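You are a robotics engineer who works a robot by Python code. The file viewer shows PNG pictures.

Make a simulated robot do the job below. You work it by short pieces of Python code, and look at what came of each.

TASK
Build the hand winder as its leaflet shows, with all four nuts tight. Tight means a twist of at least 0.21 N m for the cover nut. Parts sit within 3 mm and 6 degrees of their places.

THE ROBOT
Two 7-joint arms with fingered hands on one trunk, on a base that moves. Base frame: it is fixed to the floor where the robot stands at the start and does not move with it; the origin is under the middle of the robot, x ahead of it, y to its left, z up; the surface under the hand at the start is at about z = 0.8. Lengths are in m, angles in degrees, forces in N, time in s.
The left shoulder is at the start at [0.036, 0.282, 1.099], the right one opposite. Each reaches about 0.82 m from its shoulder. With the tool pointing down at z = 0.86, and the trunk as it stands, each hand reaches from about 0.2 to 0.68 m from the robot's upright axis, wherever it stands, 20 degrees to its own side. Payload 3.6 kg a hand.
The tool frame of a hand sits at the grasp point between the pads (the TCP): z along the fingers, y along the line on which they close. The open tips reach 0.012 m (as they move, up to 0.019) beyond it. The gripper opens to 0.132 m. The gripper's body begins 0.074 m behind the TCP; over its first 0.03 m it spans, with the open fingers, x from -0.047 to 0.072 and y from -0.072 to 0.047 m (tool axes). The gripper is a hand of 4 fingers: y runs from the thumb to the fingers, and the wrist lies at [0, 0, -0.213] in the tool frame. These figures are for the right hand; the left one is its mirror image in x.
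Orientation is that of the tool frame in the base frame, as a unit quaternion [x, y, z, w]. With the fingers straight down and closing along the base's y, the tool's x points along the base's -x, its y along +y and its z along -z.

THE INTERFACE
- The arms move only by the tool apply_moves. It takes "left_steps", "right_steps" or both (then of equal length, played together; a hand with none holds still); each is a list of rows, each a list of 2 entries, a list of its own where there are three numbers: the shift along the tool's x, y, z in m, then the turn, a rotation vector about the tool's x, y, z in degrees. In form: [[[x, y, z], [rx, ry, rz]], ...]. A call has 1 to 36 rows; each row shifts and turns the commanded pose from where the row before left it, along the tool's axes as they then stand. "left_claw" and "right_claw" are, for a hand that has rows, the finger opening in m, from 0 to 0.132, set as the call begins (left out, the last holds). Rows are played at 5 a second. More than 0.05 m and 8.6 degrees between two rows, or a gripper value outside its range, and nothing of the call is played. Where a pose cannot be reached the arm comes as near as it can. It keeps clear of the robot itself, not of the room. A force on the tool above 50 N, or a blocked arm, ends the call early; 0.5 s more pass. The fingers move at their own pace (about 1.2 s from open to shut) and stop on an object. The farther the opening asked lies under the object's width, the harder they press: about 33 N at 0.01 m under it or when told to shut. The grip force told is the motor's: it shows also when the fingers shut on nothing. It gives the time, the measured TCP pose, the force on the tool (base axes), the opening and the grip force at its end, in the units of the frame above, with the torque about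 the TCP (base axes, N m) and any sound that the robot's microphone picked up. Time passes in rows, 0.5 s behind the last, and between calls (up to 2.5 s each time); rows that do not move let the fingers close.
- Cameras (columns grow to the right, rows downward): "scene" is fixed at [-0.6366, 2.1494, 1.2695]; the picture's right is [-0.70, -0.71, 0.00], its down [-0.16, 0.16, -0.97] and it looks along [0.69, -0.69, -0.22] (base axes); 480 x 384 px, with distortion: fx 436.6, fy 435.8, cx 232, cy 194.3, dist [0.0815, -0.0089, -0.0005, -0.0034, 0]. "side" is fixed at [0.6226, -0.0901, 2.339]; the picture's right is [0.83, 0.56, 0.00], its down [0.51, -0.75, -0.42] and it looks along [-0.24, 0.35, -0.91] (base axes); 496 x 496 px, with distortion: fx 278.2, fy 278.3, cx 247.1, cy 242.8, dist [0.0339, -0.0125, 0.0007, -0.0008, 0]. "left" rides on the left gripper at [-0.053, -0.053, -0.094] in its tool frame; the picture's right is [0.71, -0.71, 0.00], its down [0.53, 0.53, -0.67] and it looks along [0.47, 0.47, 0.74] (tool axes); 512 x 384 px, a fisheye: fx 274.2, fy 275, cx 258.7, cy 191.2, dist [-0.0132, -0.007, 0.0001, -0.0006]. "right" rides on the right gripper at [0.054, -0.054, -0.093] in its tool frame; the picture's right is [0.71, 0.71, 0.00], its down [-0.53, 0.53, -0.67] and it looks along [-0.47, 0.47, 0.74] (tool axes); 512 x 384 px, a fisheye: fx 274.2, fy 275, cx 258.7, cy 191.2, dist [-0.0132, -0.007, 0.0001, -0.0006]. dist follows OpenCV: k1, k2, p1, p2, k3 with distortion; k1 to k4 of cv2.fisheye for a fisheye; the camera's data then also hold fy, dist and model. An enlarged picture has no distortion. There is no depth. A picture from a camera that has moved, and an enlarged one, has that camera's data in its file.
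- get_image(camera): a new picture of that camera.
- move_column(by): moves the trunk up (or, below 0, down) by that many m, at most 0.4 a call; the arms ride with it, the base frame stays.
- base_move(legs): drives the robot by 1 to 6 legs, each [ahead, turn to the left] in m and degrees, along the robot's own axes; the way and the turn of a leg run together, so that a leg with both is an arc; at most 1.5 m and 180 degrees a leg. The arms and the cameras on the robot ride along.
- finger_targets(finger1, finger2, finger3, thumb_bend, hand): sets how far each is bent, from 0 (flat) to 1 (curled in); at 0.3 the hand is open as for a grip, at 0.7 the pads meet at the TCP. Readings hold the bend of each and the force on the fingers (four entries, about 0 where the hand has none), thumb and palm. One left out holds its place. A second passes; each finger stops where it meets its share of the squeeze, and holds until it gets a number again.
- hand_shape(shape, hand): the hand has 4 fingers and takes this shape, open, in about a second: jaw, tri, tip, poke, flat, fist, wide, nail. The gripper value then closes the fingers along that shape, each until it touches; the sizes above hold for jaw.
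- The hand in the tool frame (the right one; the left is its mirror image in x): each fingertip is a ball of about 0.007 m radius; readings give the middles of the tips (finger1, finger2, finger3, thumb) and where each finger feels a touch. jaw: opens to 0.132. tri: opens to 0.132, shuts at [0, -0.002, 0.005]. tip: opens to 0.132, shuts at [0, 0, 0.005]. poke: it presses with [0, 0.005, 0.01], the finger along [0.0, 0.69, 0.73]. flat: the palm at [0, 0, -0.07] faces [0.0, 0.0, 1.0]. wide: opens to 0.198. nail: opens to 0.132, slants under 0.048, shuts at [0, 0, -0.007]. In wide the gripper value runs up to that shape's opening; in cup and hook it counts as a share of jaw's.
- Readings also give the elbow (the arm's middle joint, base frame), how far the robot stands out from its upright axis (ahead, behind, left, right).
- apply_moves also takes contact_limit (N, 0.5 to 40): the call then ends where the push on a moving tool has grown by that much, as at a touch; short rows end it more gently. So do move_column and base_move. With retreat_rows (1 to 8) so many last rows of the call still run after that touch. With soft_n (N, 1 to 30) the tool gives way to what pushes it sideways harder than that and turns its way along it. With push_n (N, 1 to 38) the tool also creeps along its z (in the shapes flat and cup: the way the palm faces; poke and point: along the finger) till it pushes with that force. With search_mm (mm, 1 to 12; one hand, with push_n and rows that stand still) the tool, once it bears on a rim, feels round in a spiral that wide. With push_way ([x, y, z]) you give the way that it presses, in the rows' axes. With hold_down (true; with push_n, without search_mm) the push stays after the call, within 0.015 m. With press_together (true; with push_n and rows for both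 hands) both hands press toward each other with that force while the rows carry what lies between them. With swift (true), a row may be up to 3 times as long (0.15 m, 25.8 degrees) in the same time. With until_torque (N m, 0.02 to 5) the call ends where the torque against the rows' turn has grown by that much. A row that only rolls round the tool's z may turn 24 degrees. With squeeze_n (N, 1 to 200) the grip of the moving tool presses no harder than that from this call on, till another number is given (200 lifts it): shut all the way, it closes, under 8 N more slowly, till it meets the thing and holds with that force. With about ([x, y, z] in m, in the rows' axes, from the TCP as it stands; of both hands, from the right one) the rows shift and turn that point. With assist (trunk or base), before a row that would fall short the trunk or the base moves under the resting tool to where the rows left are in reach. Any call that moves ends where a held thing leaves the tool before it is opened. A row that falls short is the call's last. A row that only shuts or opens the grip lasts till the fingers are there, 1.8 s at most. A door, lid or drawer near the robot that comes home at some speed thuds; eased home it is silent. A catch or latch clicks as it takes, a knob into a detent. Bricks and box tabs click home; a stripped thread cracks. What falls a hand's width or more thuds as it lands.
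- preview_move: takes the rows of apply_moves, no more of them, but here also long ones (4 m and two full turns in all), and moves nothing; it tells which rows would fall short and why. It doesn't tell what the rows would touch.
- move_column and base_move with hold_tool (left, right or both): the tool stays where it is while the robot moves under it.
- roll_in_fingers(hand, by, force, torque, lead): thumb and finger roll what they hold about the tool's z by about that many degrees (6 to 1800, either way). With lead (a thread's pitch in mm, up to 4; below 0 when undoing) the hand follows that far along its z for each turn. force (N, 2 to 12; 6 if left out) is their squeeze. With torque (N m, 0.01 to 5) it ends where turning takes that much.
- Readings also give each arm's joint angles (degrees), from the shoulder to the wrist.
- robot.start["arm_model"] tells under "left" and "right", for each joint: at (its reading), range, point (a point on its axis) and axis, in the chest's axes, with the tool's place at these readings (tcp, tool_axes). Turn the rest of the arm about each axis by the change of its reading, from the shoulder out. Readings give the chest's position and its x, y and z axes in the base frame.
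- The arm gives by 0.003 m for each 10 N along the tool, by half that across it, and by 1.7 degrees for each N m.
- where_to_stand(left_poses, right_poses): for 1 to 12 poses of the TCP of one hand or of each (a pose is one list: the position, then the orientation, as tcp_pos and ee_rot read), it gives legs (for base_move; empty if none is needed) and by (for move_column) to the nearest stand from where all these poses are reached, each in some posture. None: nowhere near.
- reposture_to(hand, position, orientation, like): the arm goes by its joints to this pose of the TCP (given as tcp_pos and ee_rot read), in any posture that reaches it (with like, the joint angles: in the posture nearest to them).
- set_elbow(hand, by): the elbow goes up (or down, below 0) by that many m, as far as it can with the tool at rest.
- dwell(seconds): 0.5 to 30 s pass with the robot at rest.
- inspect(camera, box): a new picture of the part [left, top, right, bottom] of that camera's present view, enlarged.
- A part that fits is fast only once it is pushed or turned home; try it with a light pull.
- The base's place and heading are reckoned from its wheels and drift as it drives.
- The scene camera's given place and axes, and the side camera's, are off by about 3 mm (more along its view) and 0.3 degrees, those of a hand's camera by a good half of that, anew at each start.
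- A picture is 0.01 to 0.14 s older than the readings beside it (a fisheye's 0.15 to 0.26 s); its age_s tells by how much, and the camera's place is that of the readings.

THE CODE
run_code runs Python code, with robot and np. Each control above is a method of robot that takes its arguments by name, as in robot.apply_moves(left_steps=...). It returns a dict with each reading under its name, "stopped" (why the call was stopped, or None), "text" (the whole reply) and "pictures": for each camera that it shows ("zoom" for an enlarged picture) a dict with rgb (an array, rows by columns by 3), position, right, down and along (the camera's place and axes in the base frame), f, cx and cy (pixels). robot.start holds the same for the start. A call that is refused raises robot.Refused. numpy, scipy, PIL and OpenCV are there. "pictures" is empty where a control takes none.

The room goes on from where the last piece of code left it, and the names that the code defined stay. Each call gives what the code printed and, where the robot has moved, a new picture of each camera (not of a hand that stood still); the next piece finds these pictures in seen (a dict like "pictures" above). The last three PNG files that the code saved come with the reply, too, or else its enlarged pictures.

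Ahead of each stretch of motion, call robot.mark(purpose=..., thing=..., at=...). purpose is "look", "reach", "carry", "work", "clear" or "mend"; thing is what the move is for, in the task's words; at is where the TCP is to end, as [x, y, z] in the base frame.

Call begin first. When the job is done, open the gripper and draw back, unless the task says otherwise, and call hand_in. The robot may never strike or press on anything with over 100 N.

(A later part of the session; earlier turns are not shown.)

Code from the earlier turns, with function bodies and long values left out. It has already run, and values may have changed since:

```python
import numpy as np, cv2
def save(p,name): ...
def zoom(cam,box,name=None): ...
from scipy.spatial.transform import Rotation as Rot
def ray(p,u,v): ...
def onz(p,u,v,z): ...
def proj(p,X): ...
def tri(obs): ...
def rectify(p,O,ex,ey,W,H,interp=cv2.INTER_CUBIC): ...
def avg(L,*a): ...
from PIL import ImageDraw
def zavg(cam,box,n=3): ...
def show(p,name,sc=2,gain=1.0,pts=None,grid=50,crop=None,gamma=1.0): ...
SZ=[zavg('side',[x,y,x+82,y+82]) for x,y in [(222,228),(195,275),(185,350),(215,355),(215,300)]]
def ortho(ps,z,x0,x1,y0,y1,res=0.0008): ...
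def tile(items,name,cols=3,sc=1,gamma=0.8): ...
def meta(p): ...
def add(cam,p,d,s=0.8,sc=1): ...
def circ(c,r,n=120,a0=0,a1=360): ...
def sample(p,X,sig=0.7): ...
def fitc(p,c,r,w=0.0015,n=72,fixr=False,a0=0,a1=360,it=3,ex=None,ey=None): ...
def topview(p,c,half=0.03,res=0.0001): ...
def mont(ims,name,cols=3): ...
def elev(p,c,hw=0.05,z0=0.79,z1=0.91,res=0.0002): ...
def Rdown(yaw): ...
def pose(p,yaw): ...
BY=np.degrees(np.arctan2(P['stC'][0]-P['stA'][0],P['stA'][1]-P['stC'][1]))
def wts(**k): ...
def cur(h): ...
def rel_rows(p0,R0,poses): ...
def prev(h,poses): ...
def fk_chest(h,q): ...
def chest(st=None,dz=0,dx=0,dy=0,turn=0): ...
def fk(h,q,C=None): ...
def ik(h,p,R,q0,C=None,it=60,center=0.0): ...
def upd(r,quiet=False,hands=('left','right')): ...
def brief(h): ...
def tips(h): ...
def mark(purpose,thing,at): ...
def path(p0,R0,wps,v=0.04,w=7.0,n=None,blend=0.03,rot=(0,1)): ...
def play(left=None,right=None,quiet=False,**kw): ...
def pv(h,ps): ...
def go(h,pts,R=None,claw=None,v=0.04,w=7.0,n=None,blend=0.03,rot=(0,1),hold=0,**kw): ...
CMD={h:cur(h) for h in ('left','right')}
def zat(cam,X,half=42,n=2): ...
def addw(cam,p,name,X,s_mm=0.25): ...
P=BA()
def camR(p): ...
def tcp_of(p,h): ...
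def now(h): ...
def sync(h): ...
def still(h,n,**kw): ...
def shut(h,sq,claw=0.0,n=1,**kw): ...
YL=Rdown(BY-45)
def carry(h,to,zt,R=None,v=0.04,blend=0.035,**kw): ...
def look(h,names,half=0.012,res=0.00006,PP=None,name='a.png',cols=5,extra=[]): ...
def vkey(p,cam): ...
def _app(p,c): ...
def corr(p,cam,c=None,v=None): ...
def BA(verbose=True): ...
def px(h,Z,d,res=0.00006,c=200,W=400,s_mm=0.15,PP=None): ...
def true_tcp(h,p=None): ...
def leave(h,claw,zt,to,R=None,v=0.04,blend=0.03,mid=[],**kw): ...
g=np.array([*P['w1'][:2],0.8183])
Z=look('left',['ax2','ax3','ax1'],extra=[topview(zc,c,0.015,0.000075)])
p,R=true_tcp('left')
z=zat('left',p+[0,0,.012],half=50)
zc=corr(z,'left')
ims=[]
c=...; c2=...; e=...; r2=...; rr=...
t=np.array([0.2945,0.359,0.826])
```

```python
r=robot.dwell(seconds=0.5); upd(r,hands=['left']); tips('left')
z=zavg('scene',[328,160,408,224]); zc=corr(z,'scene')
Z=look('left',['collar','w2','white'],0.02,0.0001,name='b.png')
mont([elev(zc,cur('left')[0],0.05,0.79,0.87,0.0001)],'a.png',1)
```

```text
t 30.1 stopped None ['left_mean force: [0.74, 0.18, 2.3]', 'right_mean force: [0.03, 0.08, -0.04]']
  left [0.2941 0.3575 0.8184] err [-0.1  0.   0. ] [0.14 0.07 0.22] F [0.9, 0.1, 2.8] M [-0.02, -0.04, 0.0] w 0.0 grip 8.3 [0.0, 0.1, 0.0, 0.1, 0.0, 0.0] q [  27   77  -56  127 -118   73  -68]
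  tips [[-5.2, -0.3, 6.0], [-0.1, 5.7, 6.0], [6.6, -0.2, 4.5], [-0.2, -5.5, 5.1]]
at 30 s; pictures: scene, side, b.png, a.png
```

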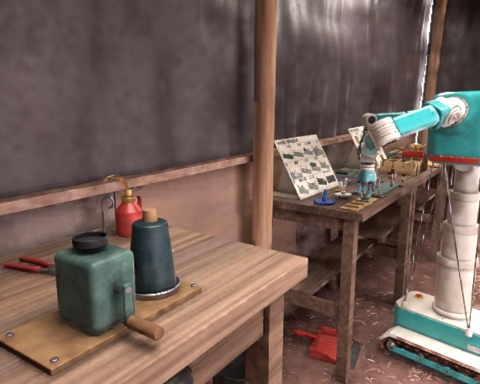

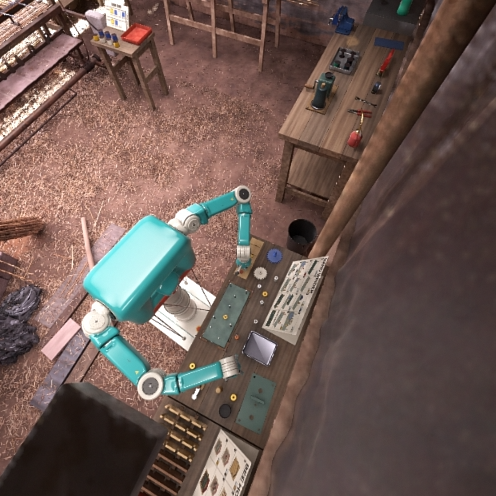

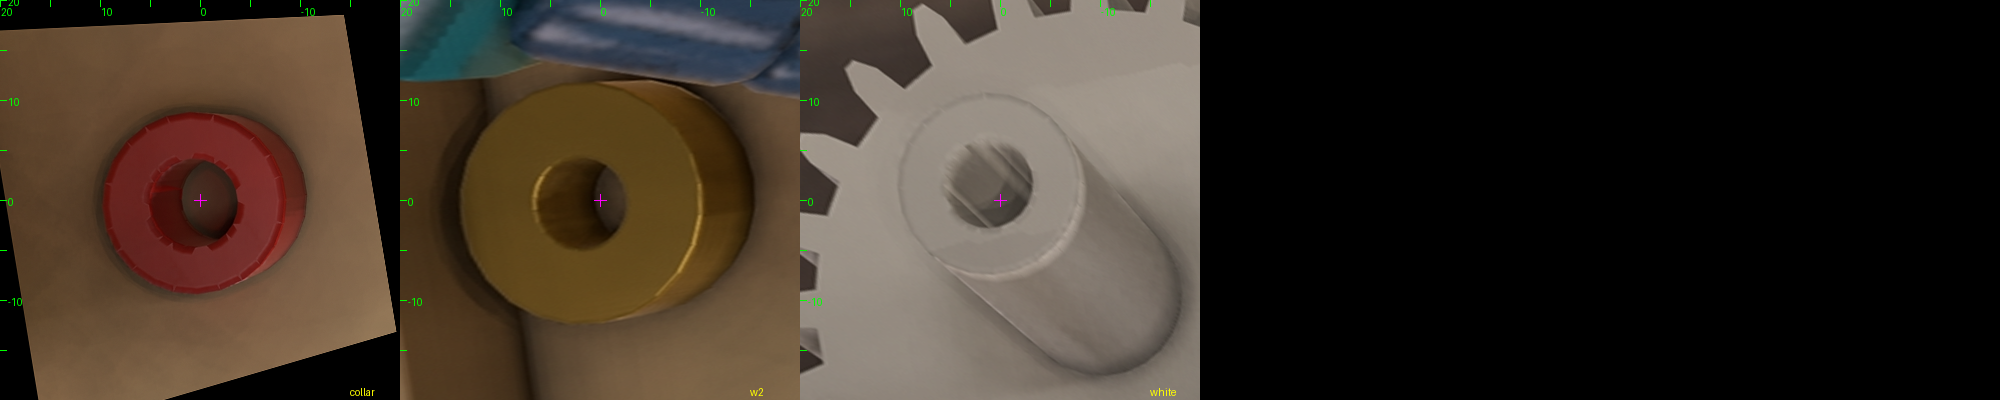

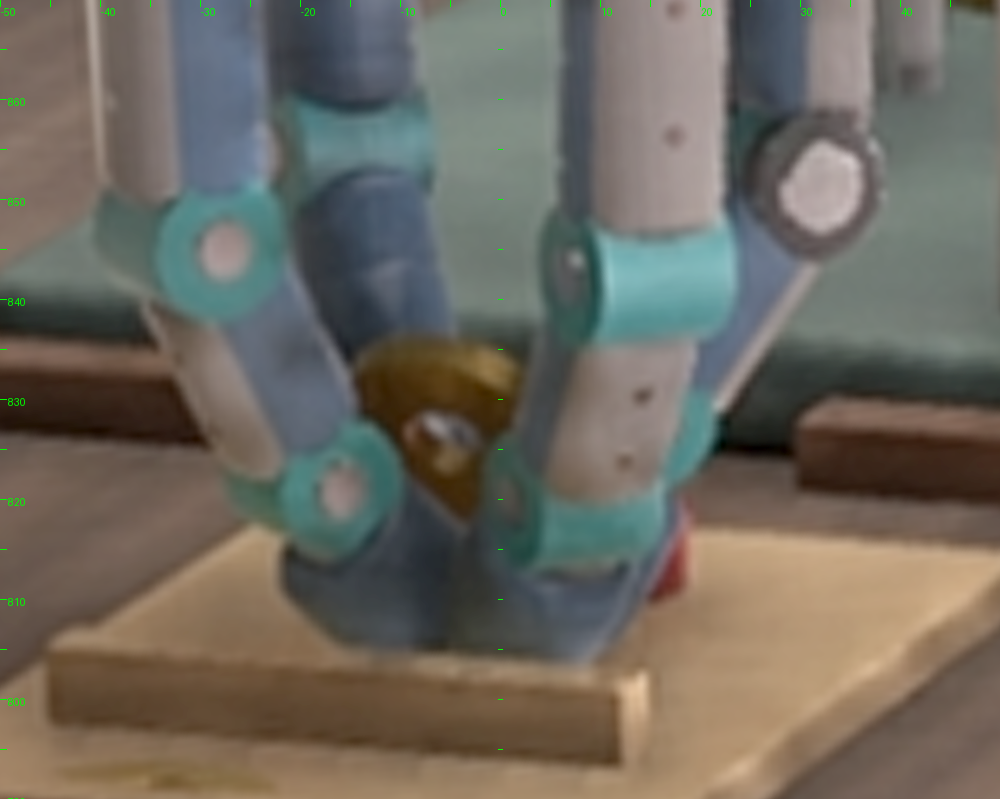

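```python
px('left',Z,dict(collar=(195,203),w2=(581,203),white=(989,185)),res=0.0001)
BA(False); p,R=true_tcp('left'); print(p, P['collar'],P['white'],P['w2'])
CMD['left']=(p,CMD['left'][1])
r=go('left',[p+[0,0,0.002]],n=1,hold=2,claw=0.04)
```

```text
[0.2947 0.3588 0.8187] [0.2999 0.3234 0.8121] [0.3971 0.3764 0.8311] [0.2899 0.4373 0.8079]
t 31.1 stopped None ['left_mean force: [-0.43, -0.13, -0.15]', 'right_mean force: [-0.02, -0.03, 0.18]', "left joints allow a turn about the tool's z of: [110.0, -270.0]"]
  left [0.295  0.3587 0.8215] err [ 0.3 -0.1  0.8] [0.14 0.07 0.22] F [0.9, -0.1, -0.6] M [0.01, -0.02, -0.01] w 0.0399 grip 0.0 [0.1, 0.0, 0.0, 0.0, 0.0, 0.0] q [  28   77  -56  127 -117   73  -68]
at 31 s; pictures: scene, left, side
```

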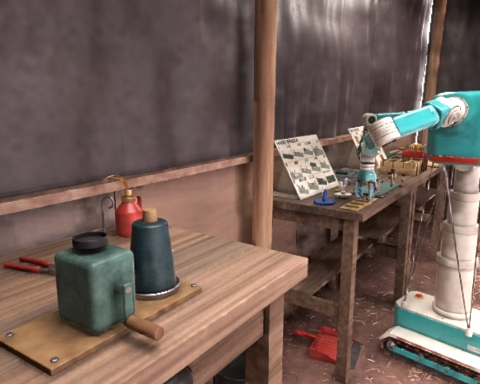

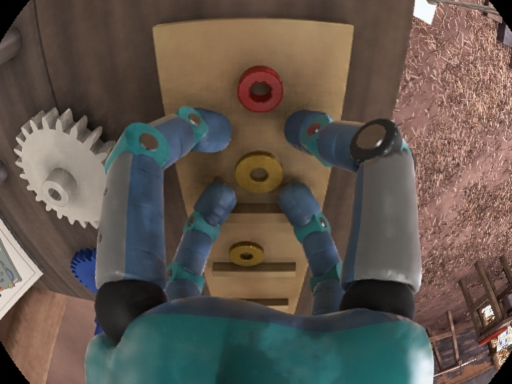

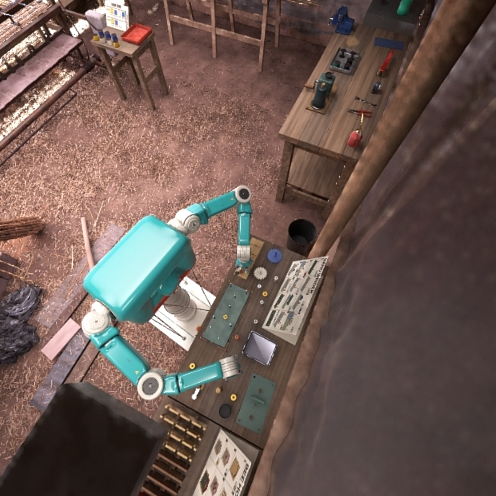

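```python
Z=look('left',['collar','w2','white'],0.02,0.0001,name='b.png')
for n,r0 in (('collar',.0043),('w2',.0046),('white',.0043)):
    c,rr,e=fitc(corr(Z[n],'left'),P[n],r0,w=0.002,it=4); print(n,(c-P[n])*1000,rr,e)
z=zat('left',[.295,.364,.808]); zc=corr(z,'left')
c,rr,e=fitc(zc,[.2945,.365,P['w2'][2]],0.0117,w=0.004,it=5); print(c,rr,e)
P['w4']=c
YN=Rdown(BY-90)
mark('mend','washer',[*c[:2],0.85])
go('left',[[*CMD['left'][0][:2],.84],[*c[:2],0.852]],YN,rot=(0.25,1),n=9)
r=robot.hand_shape(shape='nail',hand='left'); upd(r,hands=['left']); tips('left')
```

```text
collar [ 0.1746 -0.2101  0.    ] 0.004323694668935989 4.979630687439361e-05
w2 [ 0.2042 -0.2156  0.    ] 0.004472748200181476 5.3865024192061725e-05
white [ 0.3003 -0.7815  0.    ] 0.004074943330252149 0.0001040674028091922
[0.293  0.3673 0.8079] 0.011776708571747157 8.02539607136423e-05
Traceback (most recent call last):
  File "code33", line 10, in <module>
    go('left',[[*CMD['left'][0][:2],.84],[*c[:2],0.852]],YN,rot=(0.25,1),n=9)
    ~~^^^^^^^^^^^^^^^^^^^^^^^^^^^^^^^^^^^^^^^^^^^^^^^^^^^^^^^^^^^^^^^^^^^^^^^
  File "code15", line 51, in go
    return play(**{h:ps},**kw)
  File "code15", line 41, in play
    r=robot.apply_moves(**a,**kw); upd(r,True); LOG.pop()
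Refused: row 4 steps farther than a row can; nothing moved
at 31 s; pictures: scene, side, b.png
```

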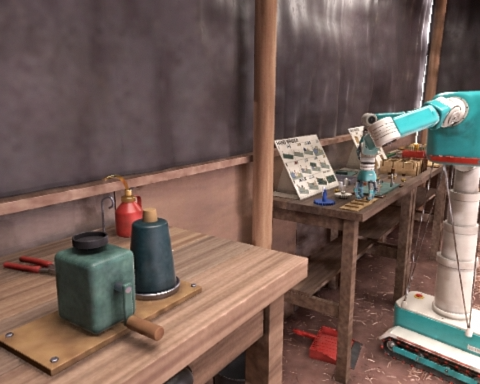

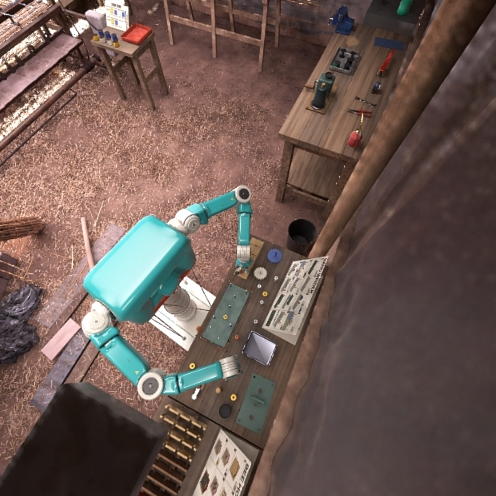

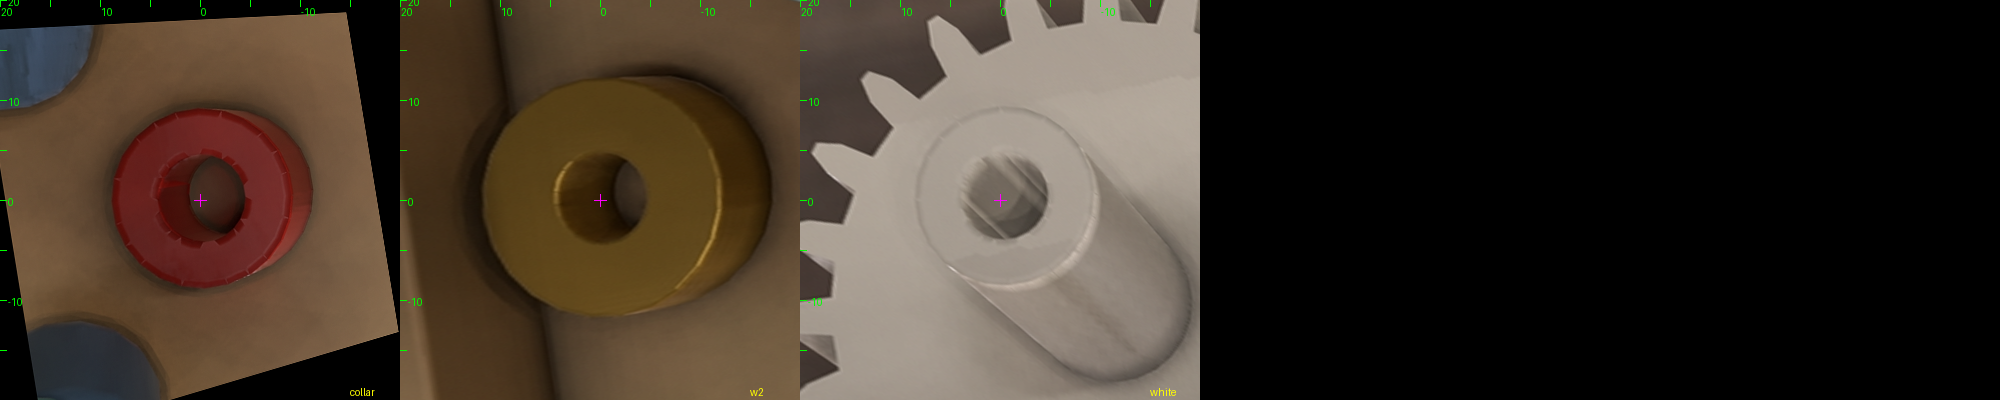

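```python
c=P['w4']
go('left',[[*CMD['left'][0][:2],.84],[*c[:2],0.852]],YN,rot=(0.25,1),w=8.3)
r=robot.hand_shape(shape='nail',hand='left'); upd(r,hands=['left']); tips('left')
```

```text
t 33.4 stopped None ["left joints allow a turn about the tool's z of: [60.0, -310.0]"]
  left [0.293  0.3669 0.8523] err [-0.  -0.4  0.3] [-0.19  0.31 -0.22] F [0.5, 0.1, -0.6] M [0.01, -0.02, -0.02] w 0.0407 grip 0.1 [0.0, 0.0, 0.0, 0.0, 0.0, 0.0] q [  32   84  -59  130 -112   71 -114]
t 34.3 stopped None []
  left [0.293  0.367  0.8523] err [-0.  -0.3  0.3] [-0.19  0.31 -0.06] F [0.3, 0.3, 0.3] M [0.0, 0.01, 0.01] w 0.1271 grip 0.0 [0.0, 0.1, 0.1, 0.0, 0.0, 0.1] q [  32   84  -59  130 -112   71 -114]
  tips [[-93.4, 0.0, -6.6], [0.0, 71.1, 5.9], [91.8, 0.1, -5.4], [0.1, -71.8, 5.4]]
at 34 s; pictures: scene, left, side
```

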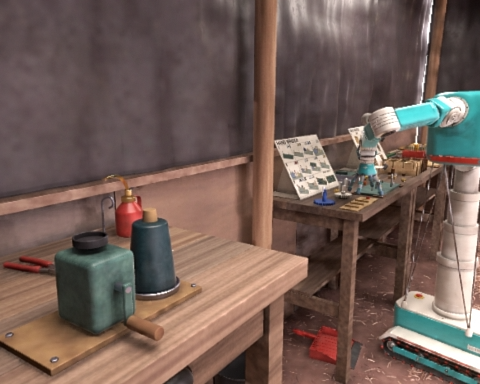

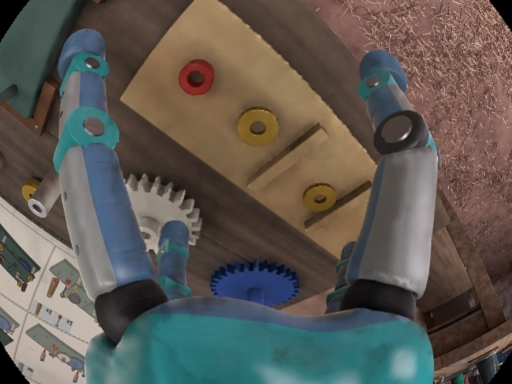

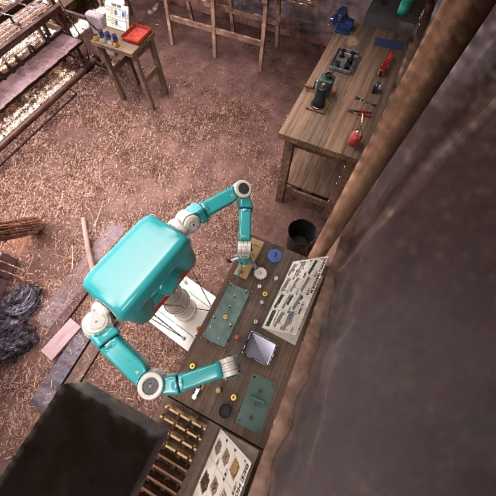

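```python
Z=look('left',['collar','w2','w4'],0.02,0.0001,name='b.png')
for n,r0 in (('collar',.0043),('w2',.0045),('w4',.0045)):
    c,rr,e=fitc(corr(Z[n],'left'),P[n],r0,w=0.002,it=4); print(n,(c-P[n])*1000,rr,e)
c=P['w4']
go('left',[[*c[:2],0.828]],YN,claw=0.034,n=5,hold=1); tips('left')
z=zavg('scene',[323,150,403,214]); zc=corr(z,'scene')
mont([elev(zc,cur('left')[0],0.11,0.79,0.92,0.00015)],'a.png',1)
```

```text
collar [0.1867 0.3614 0.    ] 0.00437441103679349 4.172047124383762e-05
w2 [0.357  1.2497 0.    ] 0.004580566525948436 4.540113415847284e-05
w4 [0.1706 0.8753 0.    ] 0.004710097690249949 3.735440772002724e-05
t 36.0 stopped None ["left joints allow a turn about the tool's z of: [60.0, -320.0]"]
  left [0.2933 0.3682 0.8286] err [0.3 0.9 0.6] [-0.19  0.31 -0.06] F [0.3, 0.2, -0.5] M [-0.03, 0.04, 0.0] w 0.0477 grip 0.1 [0.1, 0.0, 0.1, 0.0, 0.1, 0.1] q [  31   81  -60  128 -115   70 -114]
  tips [[-95.1, 0.1, -7.9], [0.3, 25.5, -7.2], [95.8, 0.2, -8.7], [-0.3, -29.2, -4.5]]
at 36 s; pictures: scene, left, side, b.png, a.png
```

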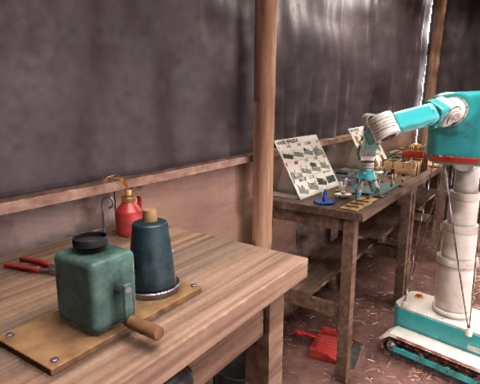

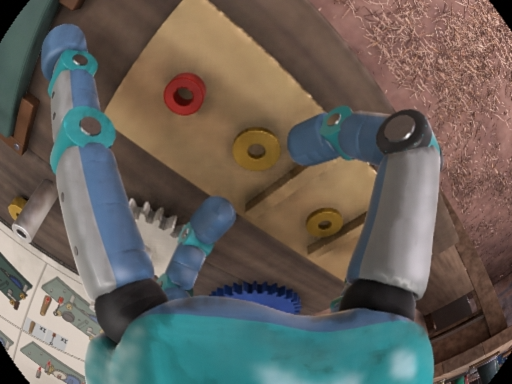

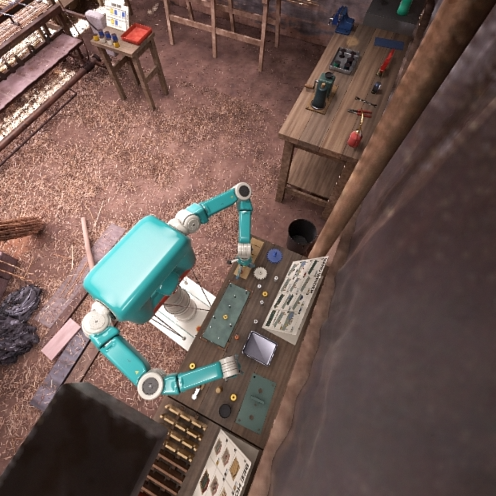

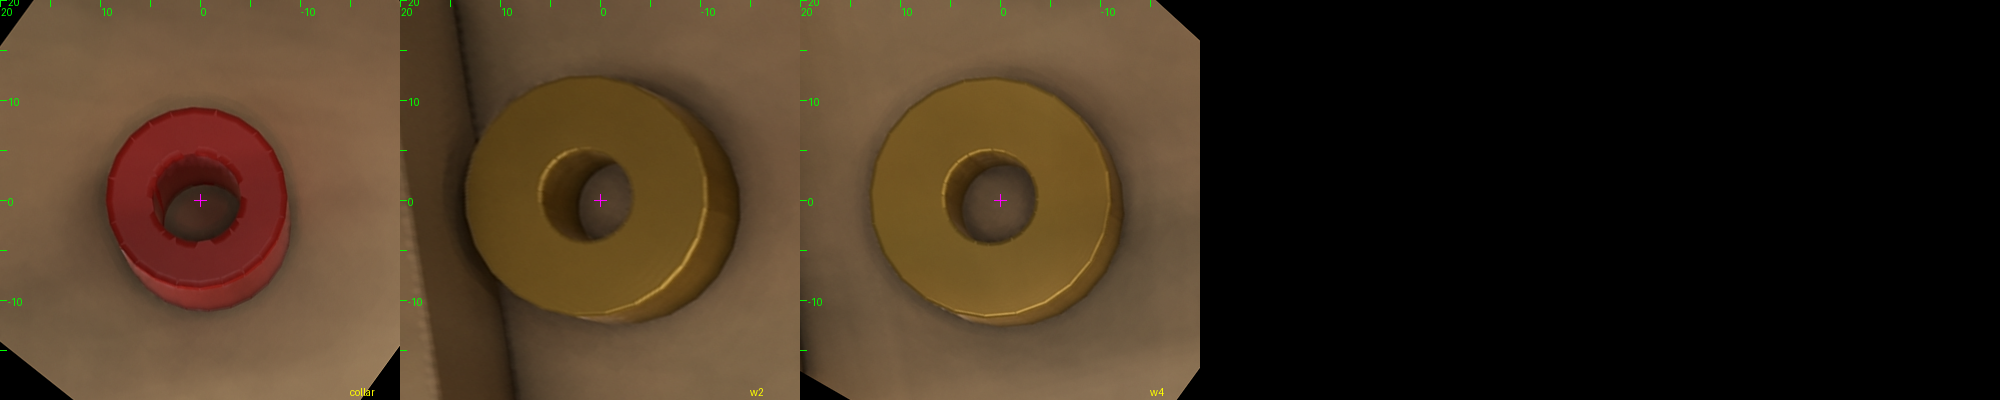

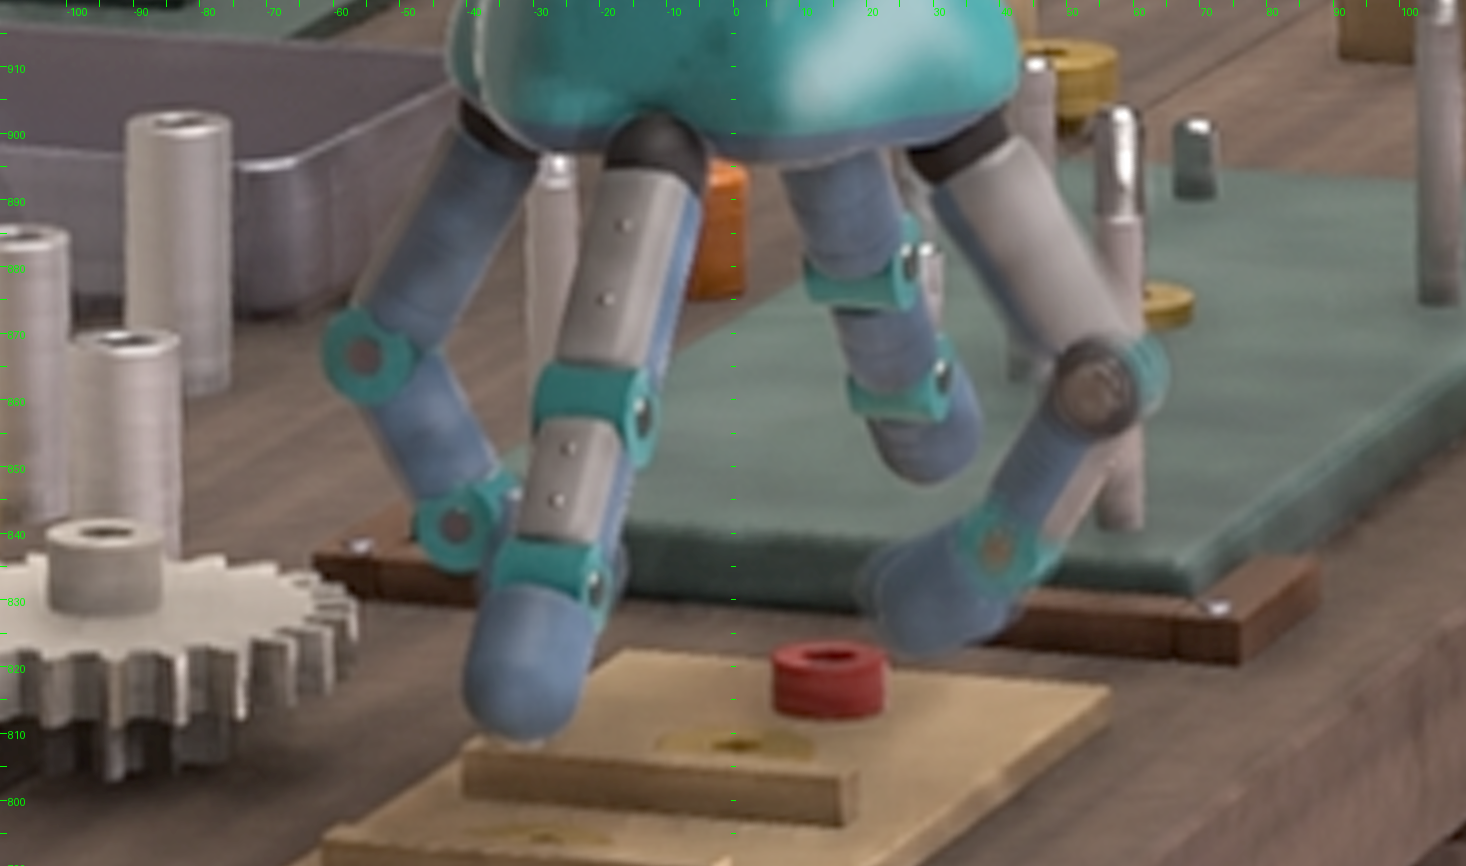

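```python
P['w4']=P['w4']+[0,0.0003,0]
c=P['w4']; YN=Rdown(-52)
mark('reach','washer',[*c[:2],0.806])
go('left',[[*c[:2],0.814]],YN,rot=(0,0.7),w=8.3); tips('left')
p,R=now('left'); print(p,(p-CMD['left'][0])*1000,(R*CMD['left'][1].inv()).as_rotvec(degrees=True))
z=zat('left',c,half=60); zc=corr(z,'left')
cc,rr,e=fitc(zc,c,0.0046,w=0.002,it=4); print((cc-p)*1000,rr,e)
show(zc,'b.png',2,pts=[circ(cc,rr),np.array([*p[:2],c[2]])])
z=zavg('scene',[323,150,403,214]); zc=corr(z,'scene')
mont([elev(zc,cur('left')[0],0.11,0.79,0.90,0.00015)],'a.png',1)
```

```text
t 38.3 stopped None ["left joints allow a turn about the tool's z of: [90.0, -290.0]"]
  left [0.2929 0.3669 0.8135] err [-0.1 -0.7 -0.5] [0.05 0.1  0.3 ] F [-0.3, 0.0, 0.1] M [0.04, -0.01, 0.0] w 0.0341 grip 0.1 [0.0, 0.0, 0.0, 0.1, 0.0, 0.1] q [  27   78  -57  126 -118   71  -86]
  tips [[-90.9, 1.4, -5.2], [0.3, 23.4, -7.2], [94.5, 0.1, -8.6], [-0.1, -23.7, -7.1]]
[0.2934 0.367  0.8145] [ 0.3199 -0.6174  0.5193] [-0.0406  0.1818  0.2907]
[-0.0272  0.475  -6.6537] 0.004726514439564405 7.547301389013294e-05
at 38 s; pictures: scene, left, side, b.png, a.png
```

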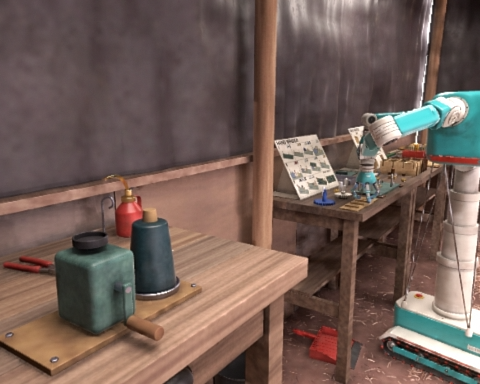

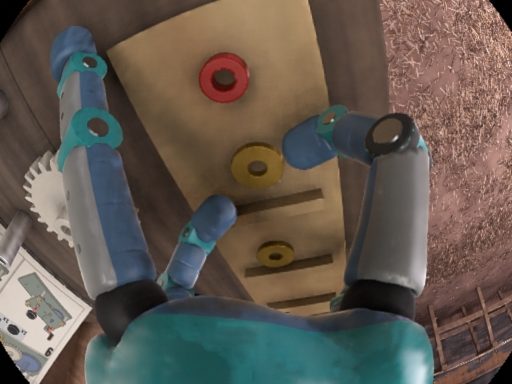

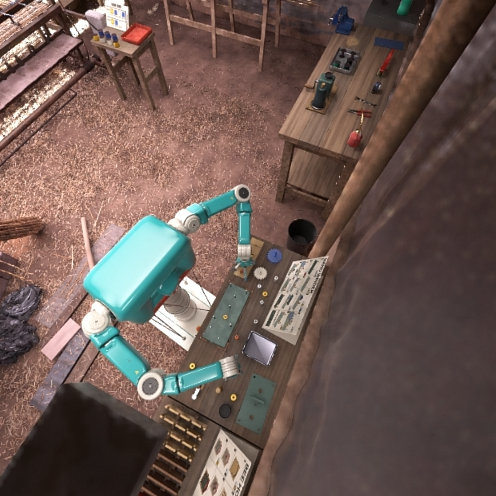

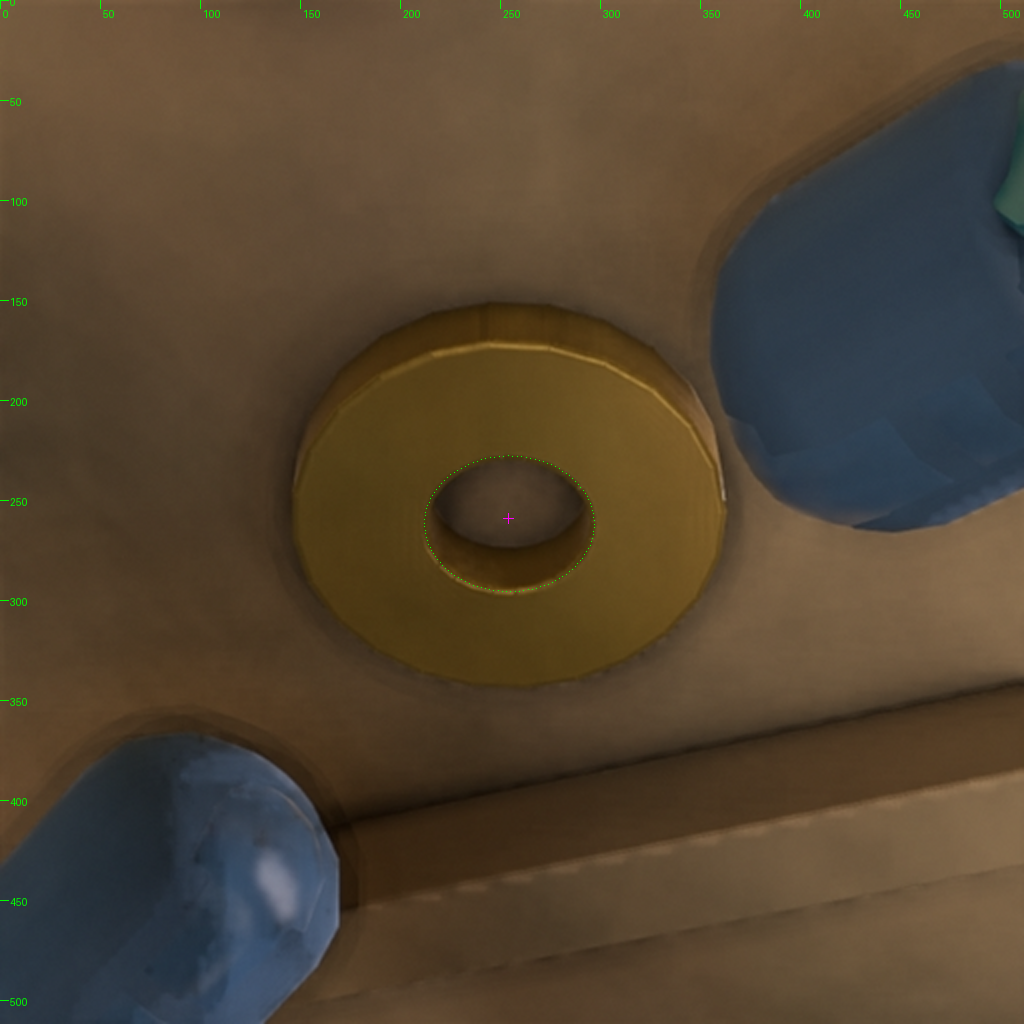

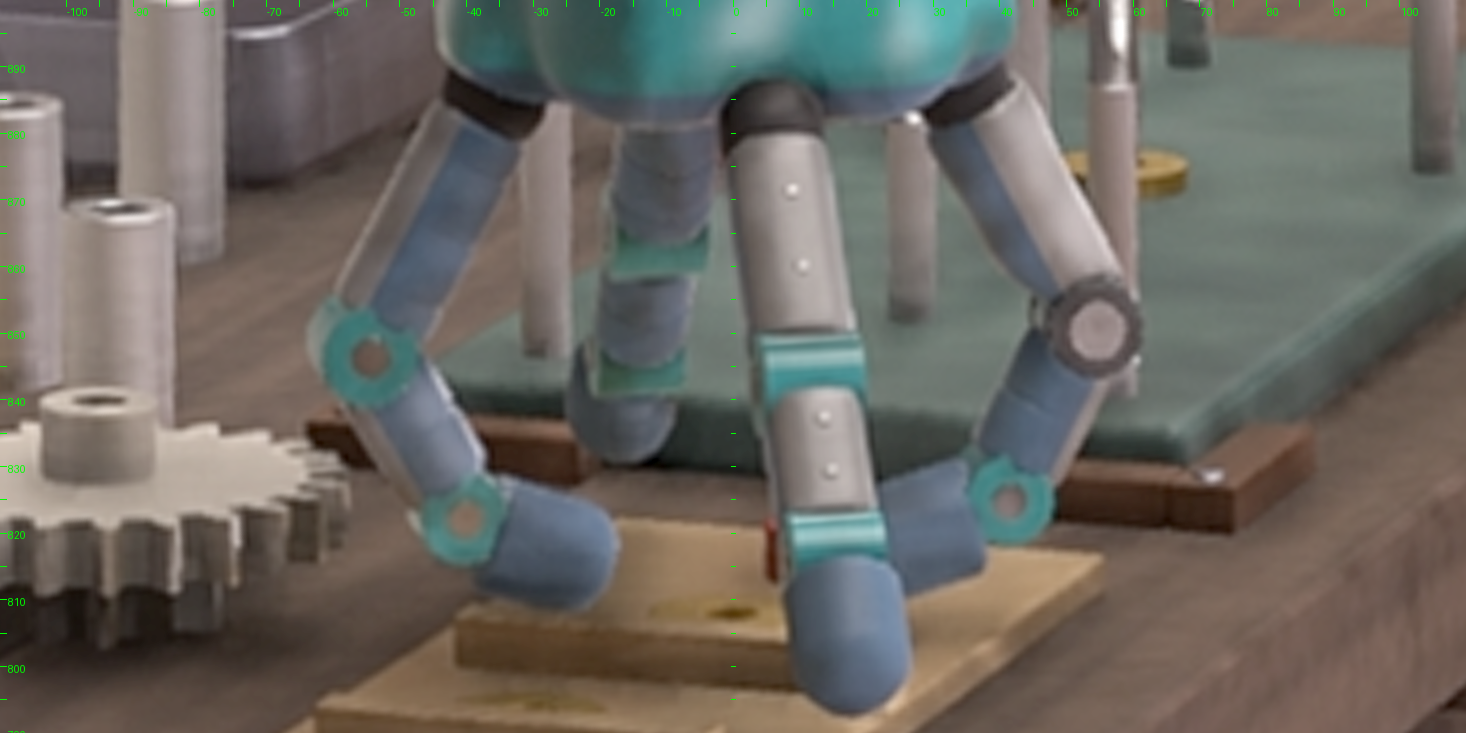

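```python
def over(im,c,half,res,pts,col=(255,0,0)):
    d=ImageDraw.Draw(im)
    for (x,y,r) in pts:
        u=(c[1]+half-y)/res;v=(c[0]+half-x)/res;rr=r/res; d.ellipse([u-rr,v-rr,u+rr,v+rr],outline=col)
    return im
def fingers_nail(c,yaw):
    R=Rdown(yaw);o=[]
    for q,r in (([.095,0,0],.009),([-.095,0,0],.009),([0,.027,0],.009),([0,.033,0],.009),([0,.042,0],.007),([0,-.027,0],.009),([0,-.033,0],.009),([0,-.042,0],.007)):
        w=R.apply(q); o.append((c[0]+w[0],c[1]+w[1],r))
    return o
cc=np.array([.29,.41,.8113])
im=topview(corr(SZ[0],'side'),cc,0.14,0.0003)
over(im,cc,.14,.0003,fingers_nail(P['w4'],-55)); over(im,cc,.14,.0003,fingers_nail(P['w2'],-78),(0,255,255))
im.save('a.png')
```

```text
at 38 s; pictures: a.png
```

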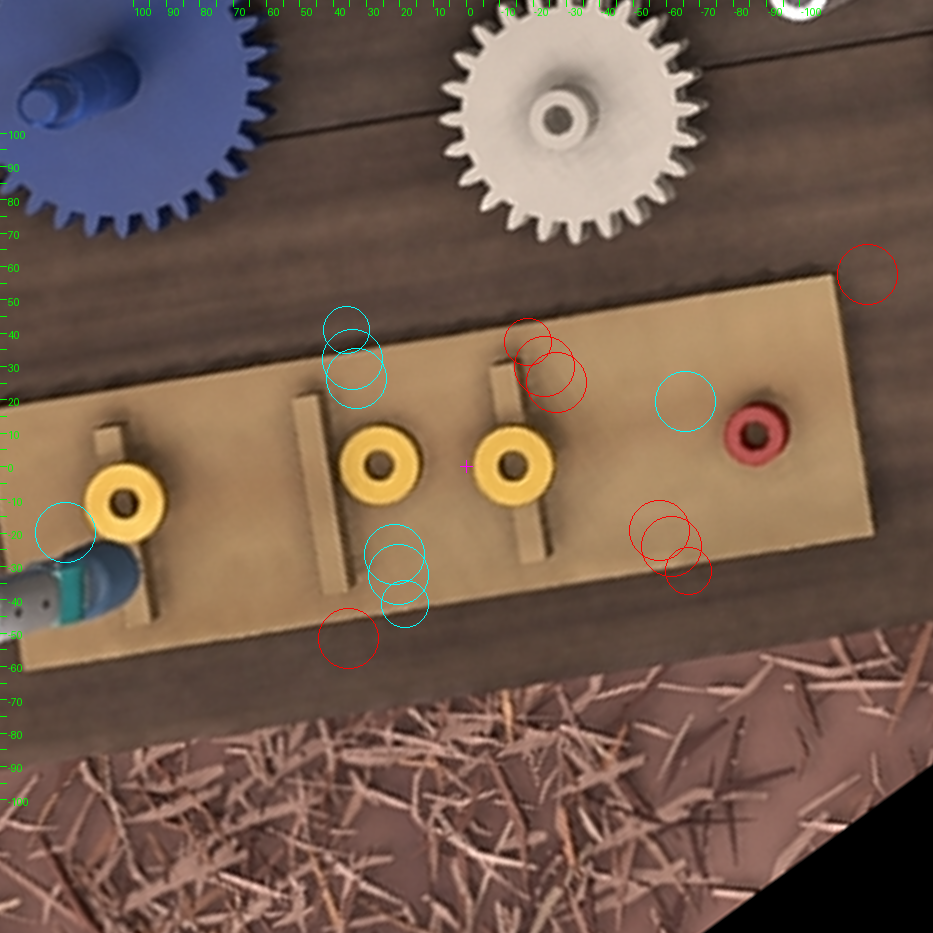

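```python
YN=Rdown(-56.5); c=P['w4']
go('left',[[c[0],c[1]+0.0003,0.8095]],YN,n=2,quiet=True)
r=still('left',5,push_n=3); tips('left')
```

```text
t 40.5 stopped None ['left_mean force: [-0.29, 0.06, 0.29]', 'left_touch: [-, [0.001, 0.0207, -0.0009], -, [0.0008, -0.0243, 0.0002]]', 'right_mean force: [0.2, 0.11, 0.19]', "left joints allow a turn about the tool's z of: [90.0, -300.0]"]
  left [0.2934 0.3679 0.8051] err [0. 0. 0.] [-0.26  0.01  0.29] F [-0.7, -0.5, 1.9] M [0.03, 0.02, 0.0] w 0.0342 grip 0.1 [0.1, 1.3, 0.0, 0.1, 1.3, 0.1] q [  27   78  -58  125 -118   69  -90]
  tips [[-93.5, -0.4, -6.1], [-0.1, 23.4, -6.9], [94.5, 0.1, -8.6], [-0.1, -23.7, -7.1]]
at 40 s; pictures: scene, left, side
```

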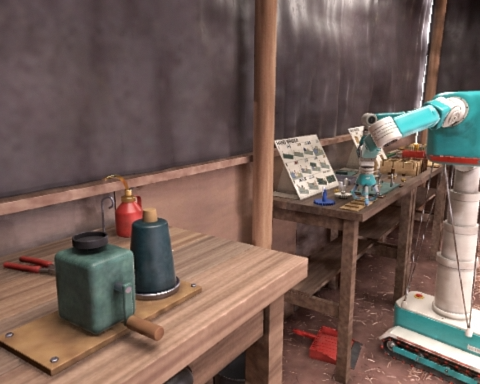

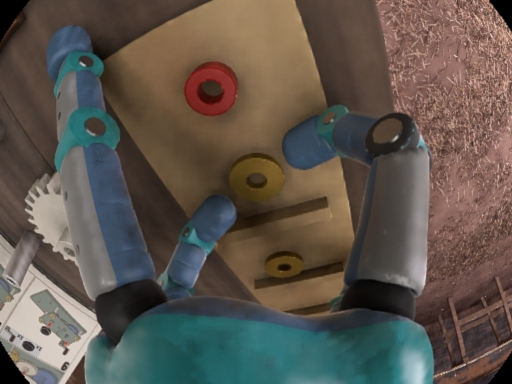

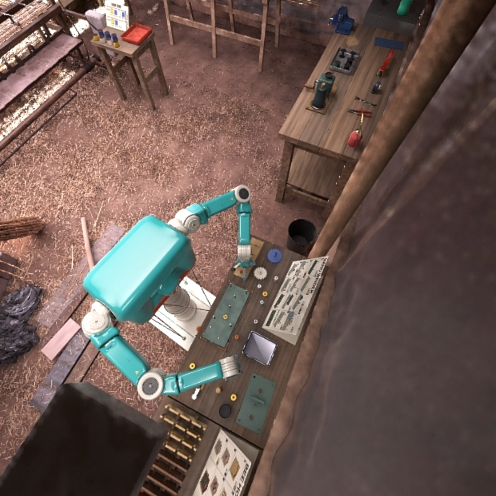

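```python
r=shut('left',5,push_n=3)
p,R=now('left'); print(p)
z=zat('left',P['w4'],half=50); zc=corr(z,'left')
cc,rr,e=fitc(zc,P['w4'],0.0046,w=0.002,it=4); print(R.inv().apply(cc-p)*1000,rr,e)
show(zc,'b.png',2,pts=[circ(cc,rr),circ(cc,.0118)])
```

```text
t 41.2 stopped None ['left_touch: [-, [0.0007, 0.016, -0.0007], -, [-0.0004, -0.0162, -0.0017]]', "left joints allow a turn about the tool's z of: [90.0, -300.0]"]
  left [0.2936 0.3677 0.8051] err [0. 0. 0.] [-0.26  0.01  0.29] F [0.2, 0.0, 4.0] M [0.0, 0.01, 0.0] w 0.0224 grip 0.1 [0.0, 2.2, 0.0, 0.1, 2.2, 0.0] q [  27   78  -58  125 -118   69  -90]
  tips [[-93.5, -0.4, -6.1], [-0.4, 17.2, -7.3], [94.5, 0.1, -8.6], [0.2, -16.9, -7.1]]
[0.293  0.3673 0.8053]
[ 0.7161  0.2098 -2.5549] 0.004692643142096918 9.520668259234704e-05
at 41 s; pictures: scene, left, side, b.png
```

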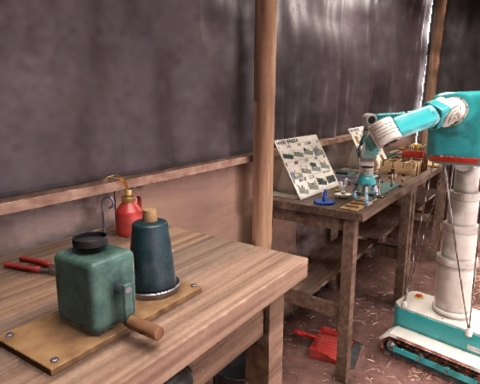

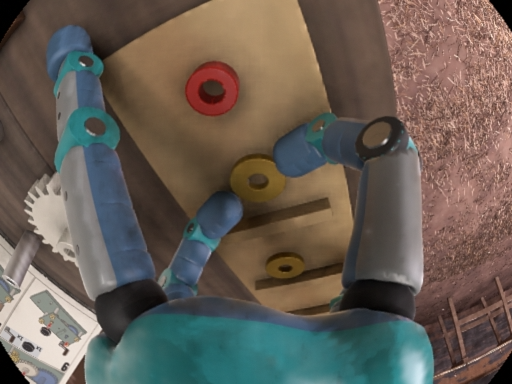

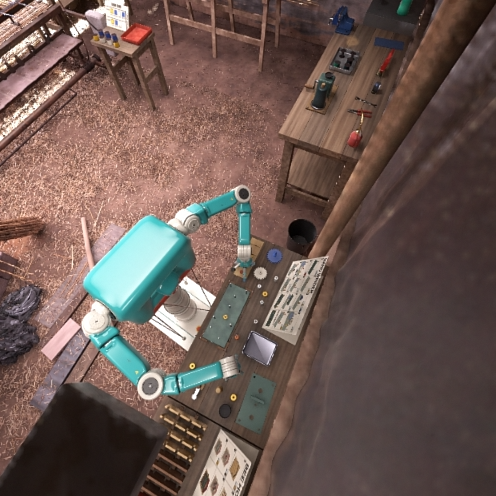

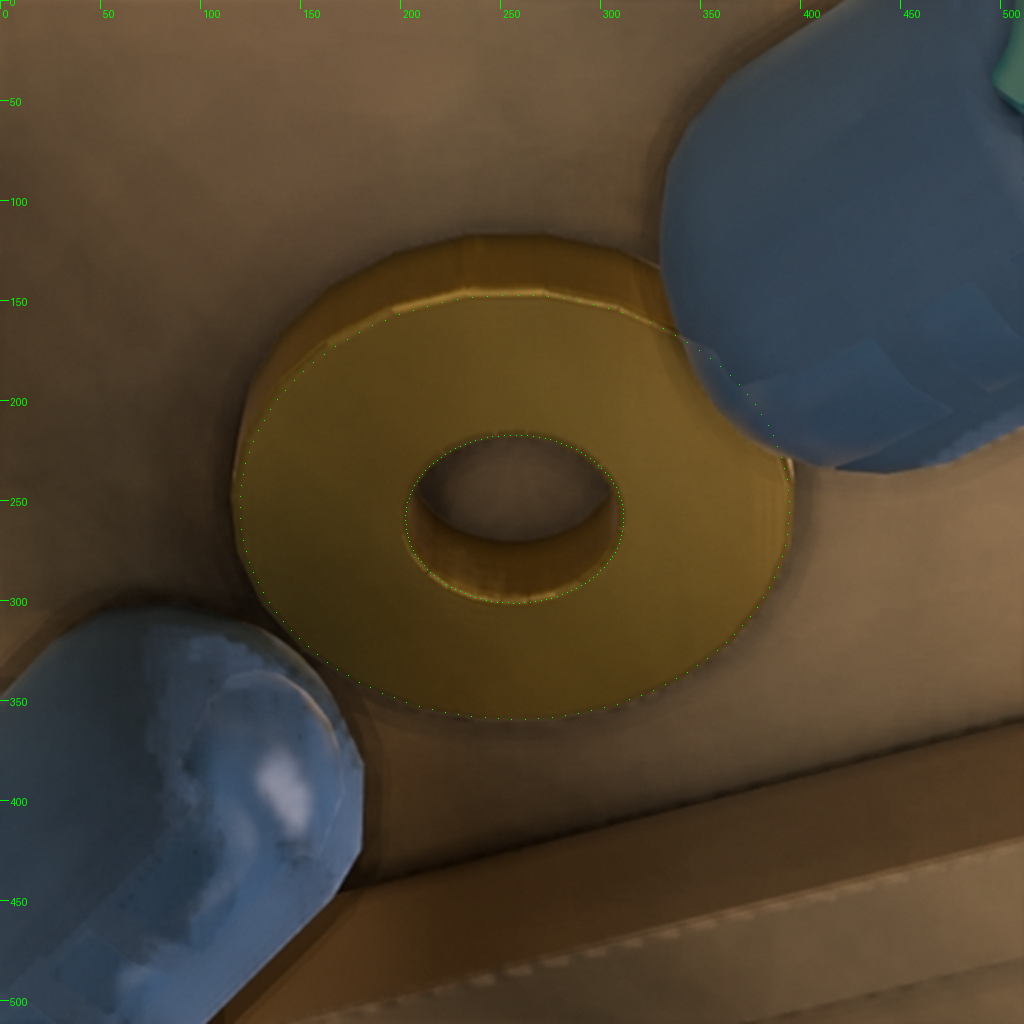

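```python
r=still('left',3,push_n=3); tips('left')
p,R=now('left'); print(p)
z=zat('left',P['w4'],half=50); zc=corr(z,'left')
cc,rr,e=fitc(zc,P['w4'],0.0046,w=0.002,it=4); print(R.inv().apply(cc-p)*1000,rr,e)
show(zc,'b.png',1.5,pts=[circ(cc,rr),circ(cc,.0118)])
```

```text
t 42.3 stopped None ['left_mean force: [0.12, 0.35, 2.59]', 'left_touch: [[-0.0821, 0.0017, -0.001], [0.0022, 0.0112, -0.0029], [0.0914, 0.0007, 0.0001], [-0.001, -0.0119, -0.0022]]', 'right_mean force: [0.15, -0.16, 0.02]', "left joints allow a turn about the tool's z of: [90.0, -300.0]"]
  left [0.2933 0.3681 0.8051] err [0. 0. 0.] [-0.05  0.16  0.29] F [-0.5, -0.1, 3.1] M [0.19, 0.11, 0.03] w 0.0202 grip 4.8 [0.9, 3.3, 2.4, 0.0, 3.2, 0.1] q [  27   78  -58  125 -118   70  -90]
  tips [[-87.1, -0.2, -2.5], [0.0, 15.0, -7.4], [91.7, -0.2, -5.3], [0.4, -17.0, -7.9]]
[0.2946 0.3681 0.8055]
[ 0.6062  0.0819 -2.3948] 0.004696927043271268 8.931882010888877e-05
at 42 s; pictures: scene, side, b.png
```

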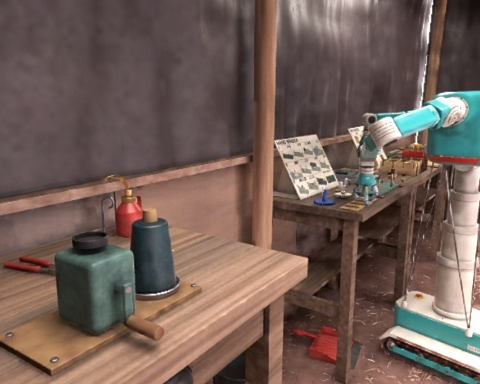

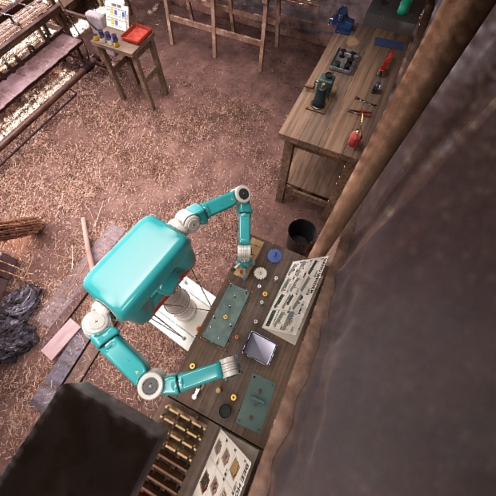

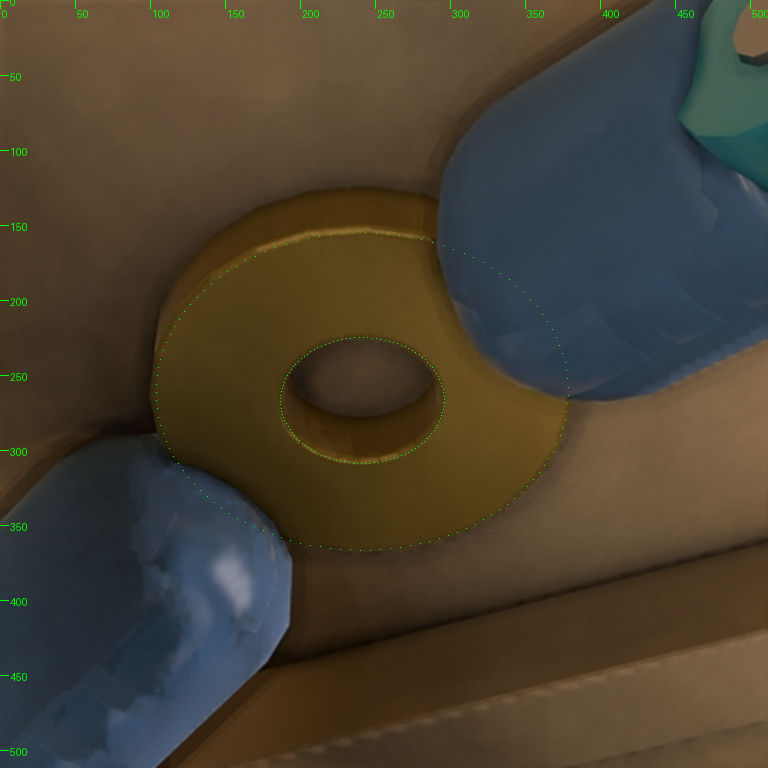

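```python
p0=np.array([.2934,.3678,.805]); CMD['left']=(p0,YN)
mark('carry','washer',[*P['ax2'][:2],0.82])
r=play(left=[(p0+[0,0,0.008*k],YN) for k in range(1,5)]); tips('left')
p,R=now('left'); print(p)
z=zat('left',p+[0,0,.0024],half=50); zc=corr(z,'left')
cc,rr,e=fitc(zc,p+[0,0,.0024],0.0046,w=0.002,it=4); print(R.inv().apply(cc-p)*1000,rr,e)
show(zc,'b.png',1.5,pts=[circ(cc,rr),circ(cc,.0118)])
```

```text
t 43.6 stopped None ['left_touch: [-, [0.0007, 0.0107, -0.0006], -, [0.0, -0.0119, -0.0022]]', "left joints allow a turn about the tool's z of: [80.0, -290.0]"]
  left [0.2925 0.3668 0.8368] err [-0.9 -1.  -0.2] [-0.2   0.11  0.29] F [-0.3, -0.3, 0.3] M [-0.01, -0.03, -0.04] w 0.0181 grip 4.7 [0.0, 2.8, 0.1, 0.0, 2.7, 0.0] q [  29   81  -56  129 -114   71  -90]
  tips [[-82.6, 0.2, -0.5], [0.6, 15.0, -6.8], [84.8, -0.7, -0.1], [0.4, -15.7, -6.7]]
[0.2925 0.368  0.8364]
[-0.4638 -1.0085 -2.3955] 0.004651499993212045 9.237128194272854e-05
at 44 s; pictures: scene, left, side, b.png
```

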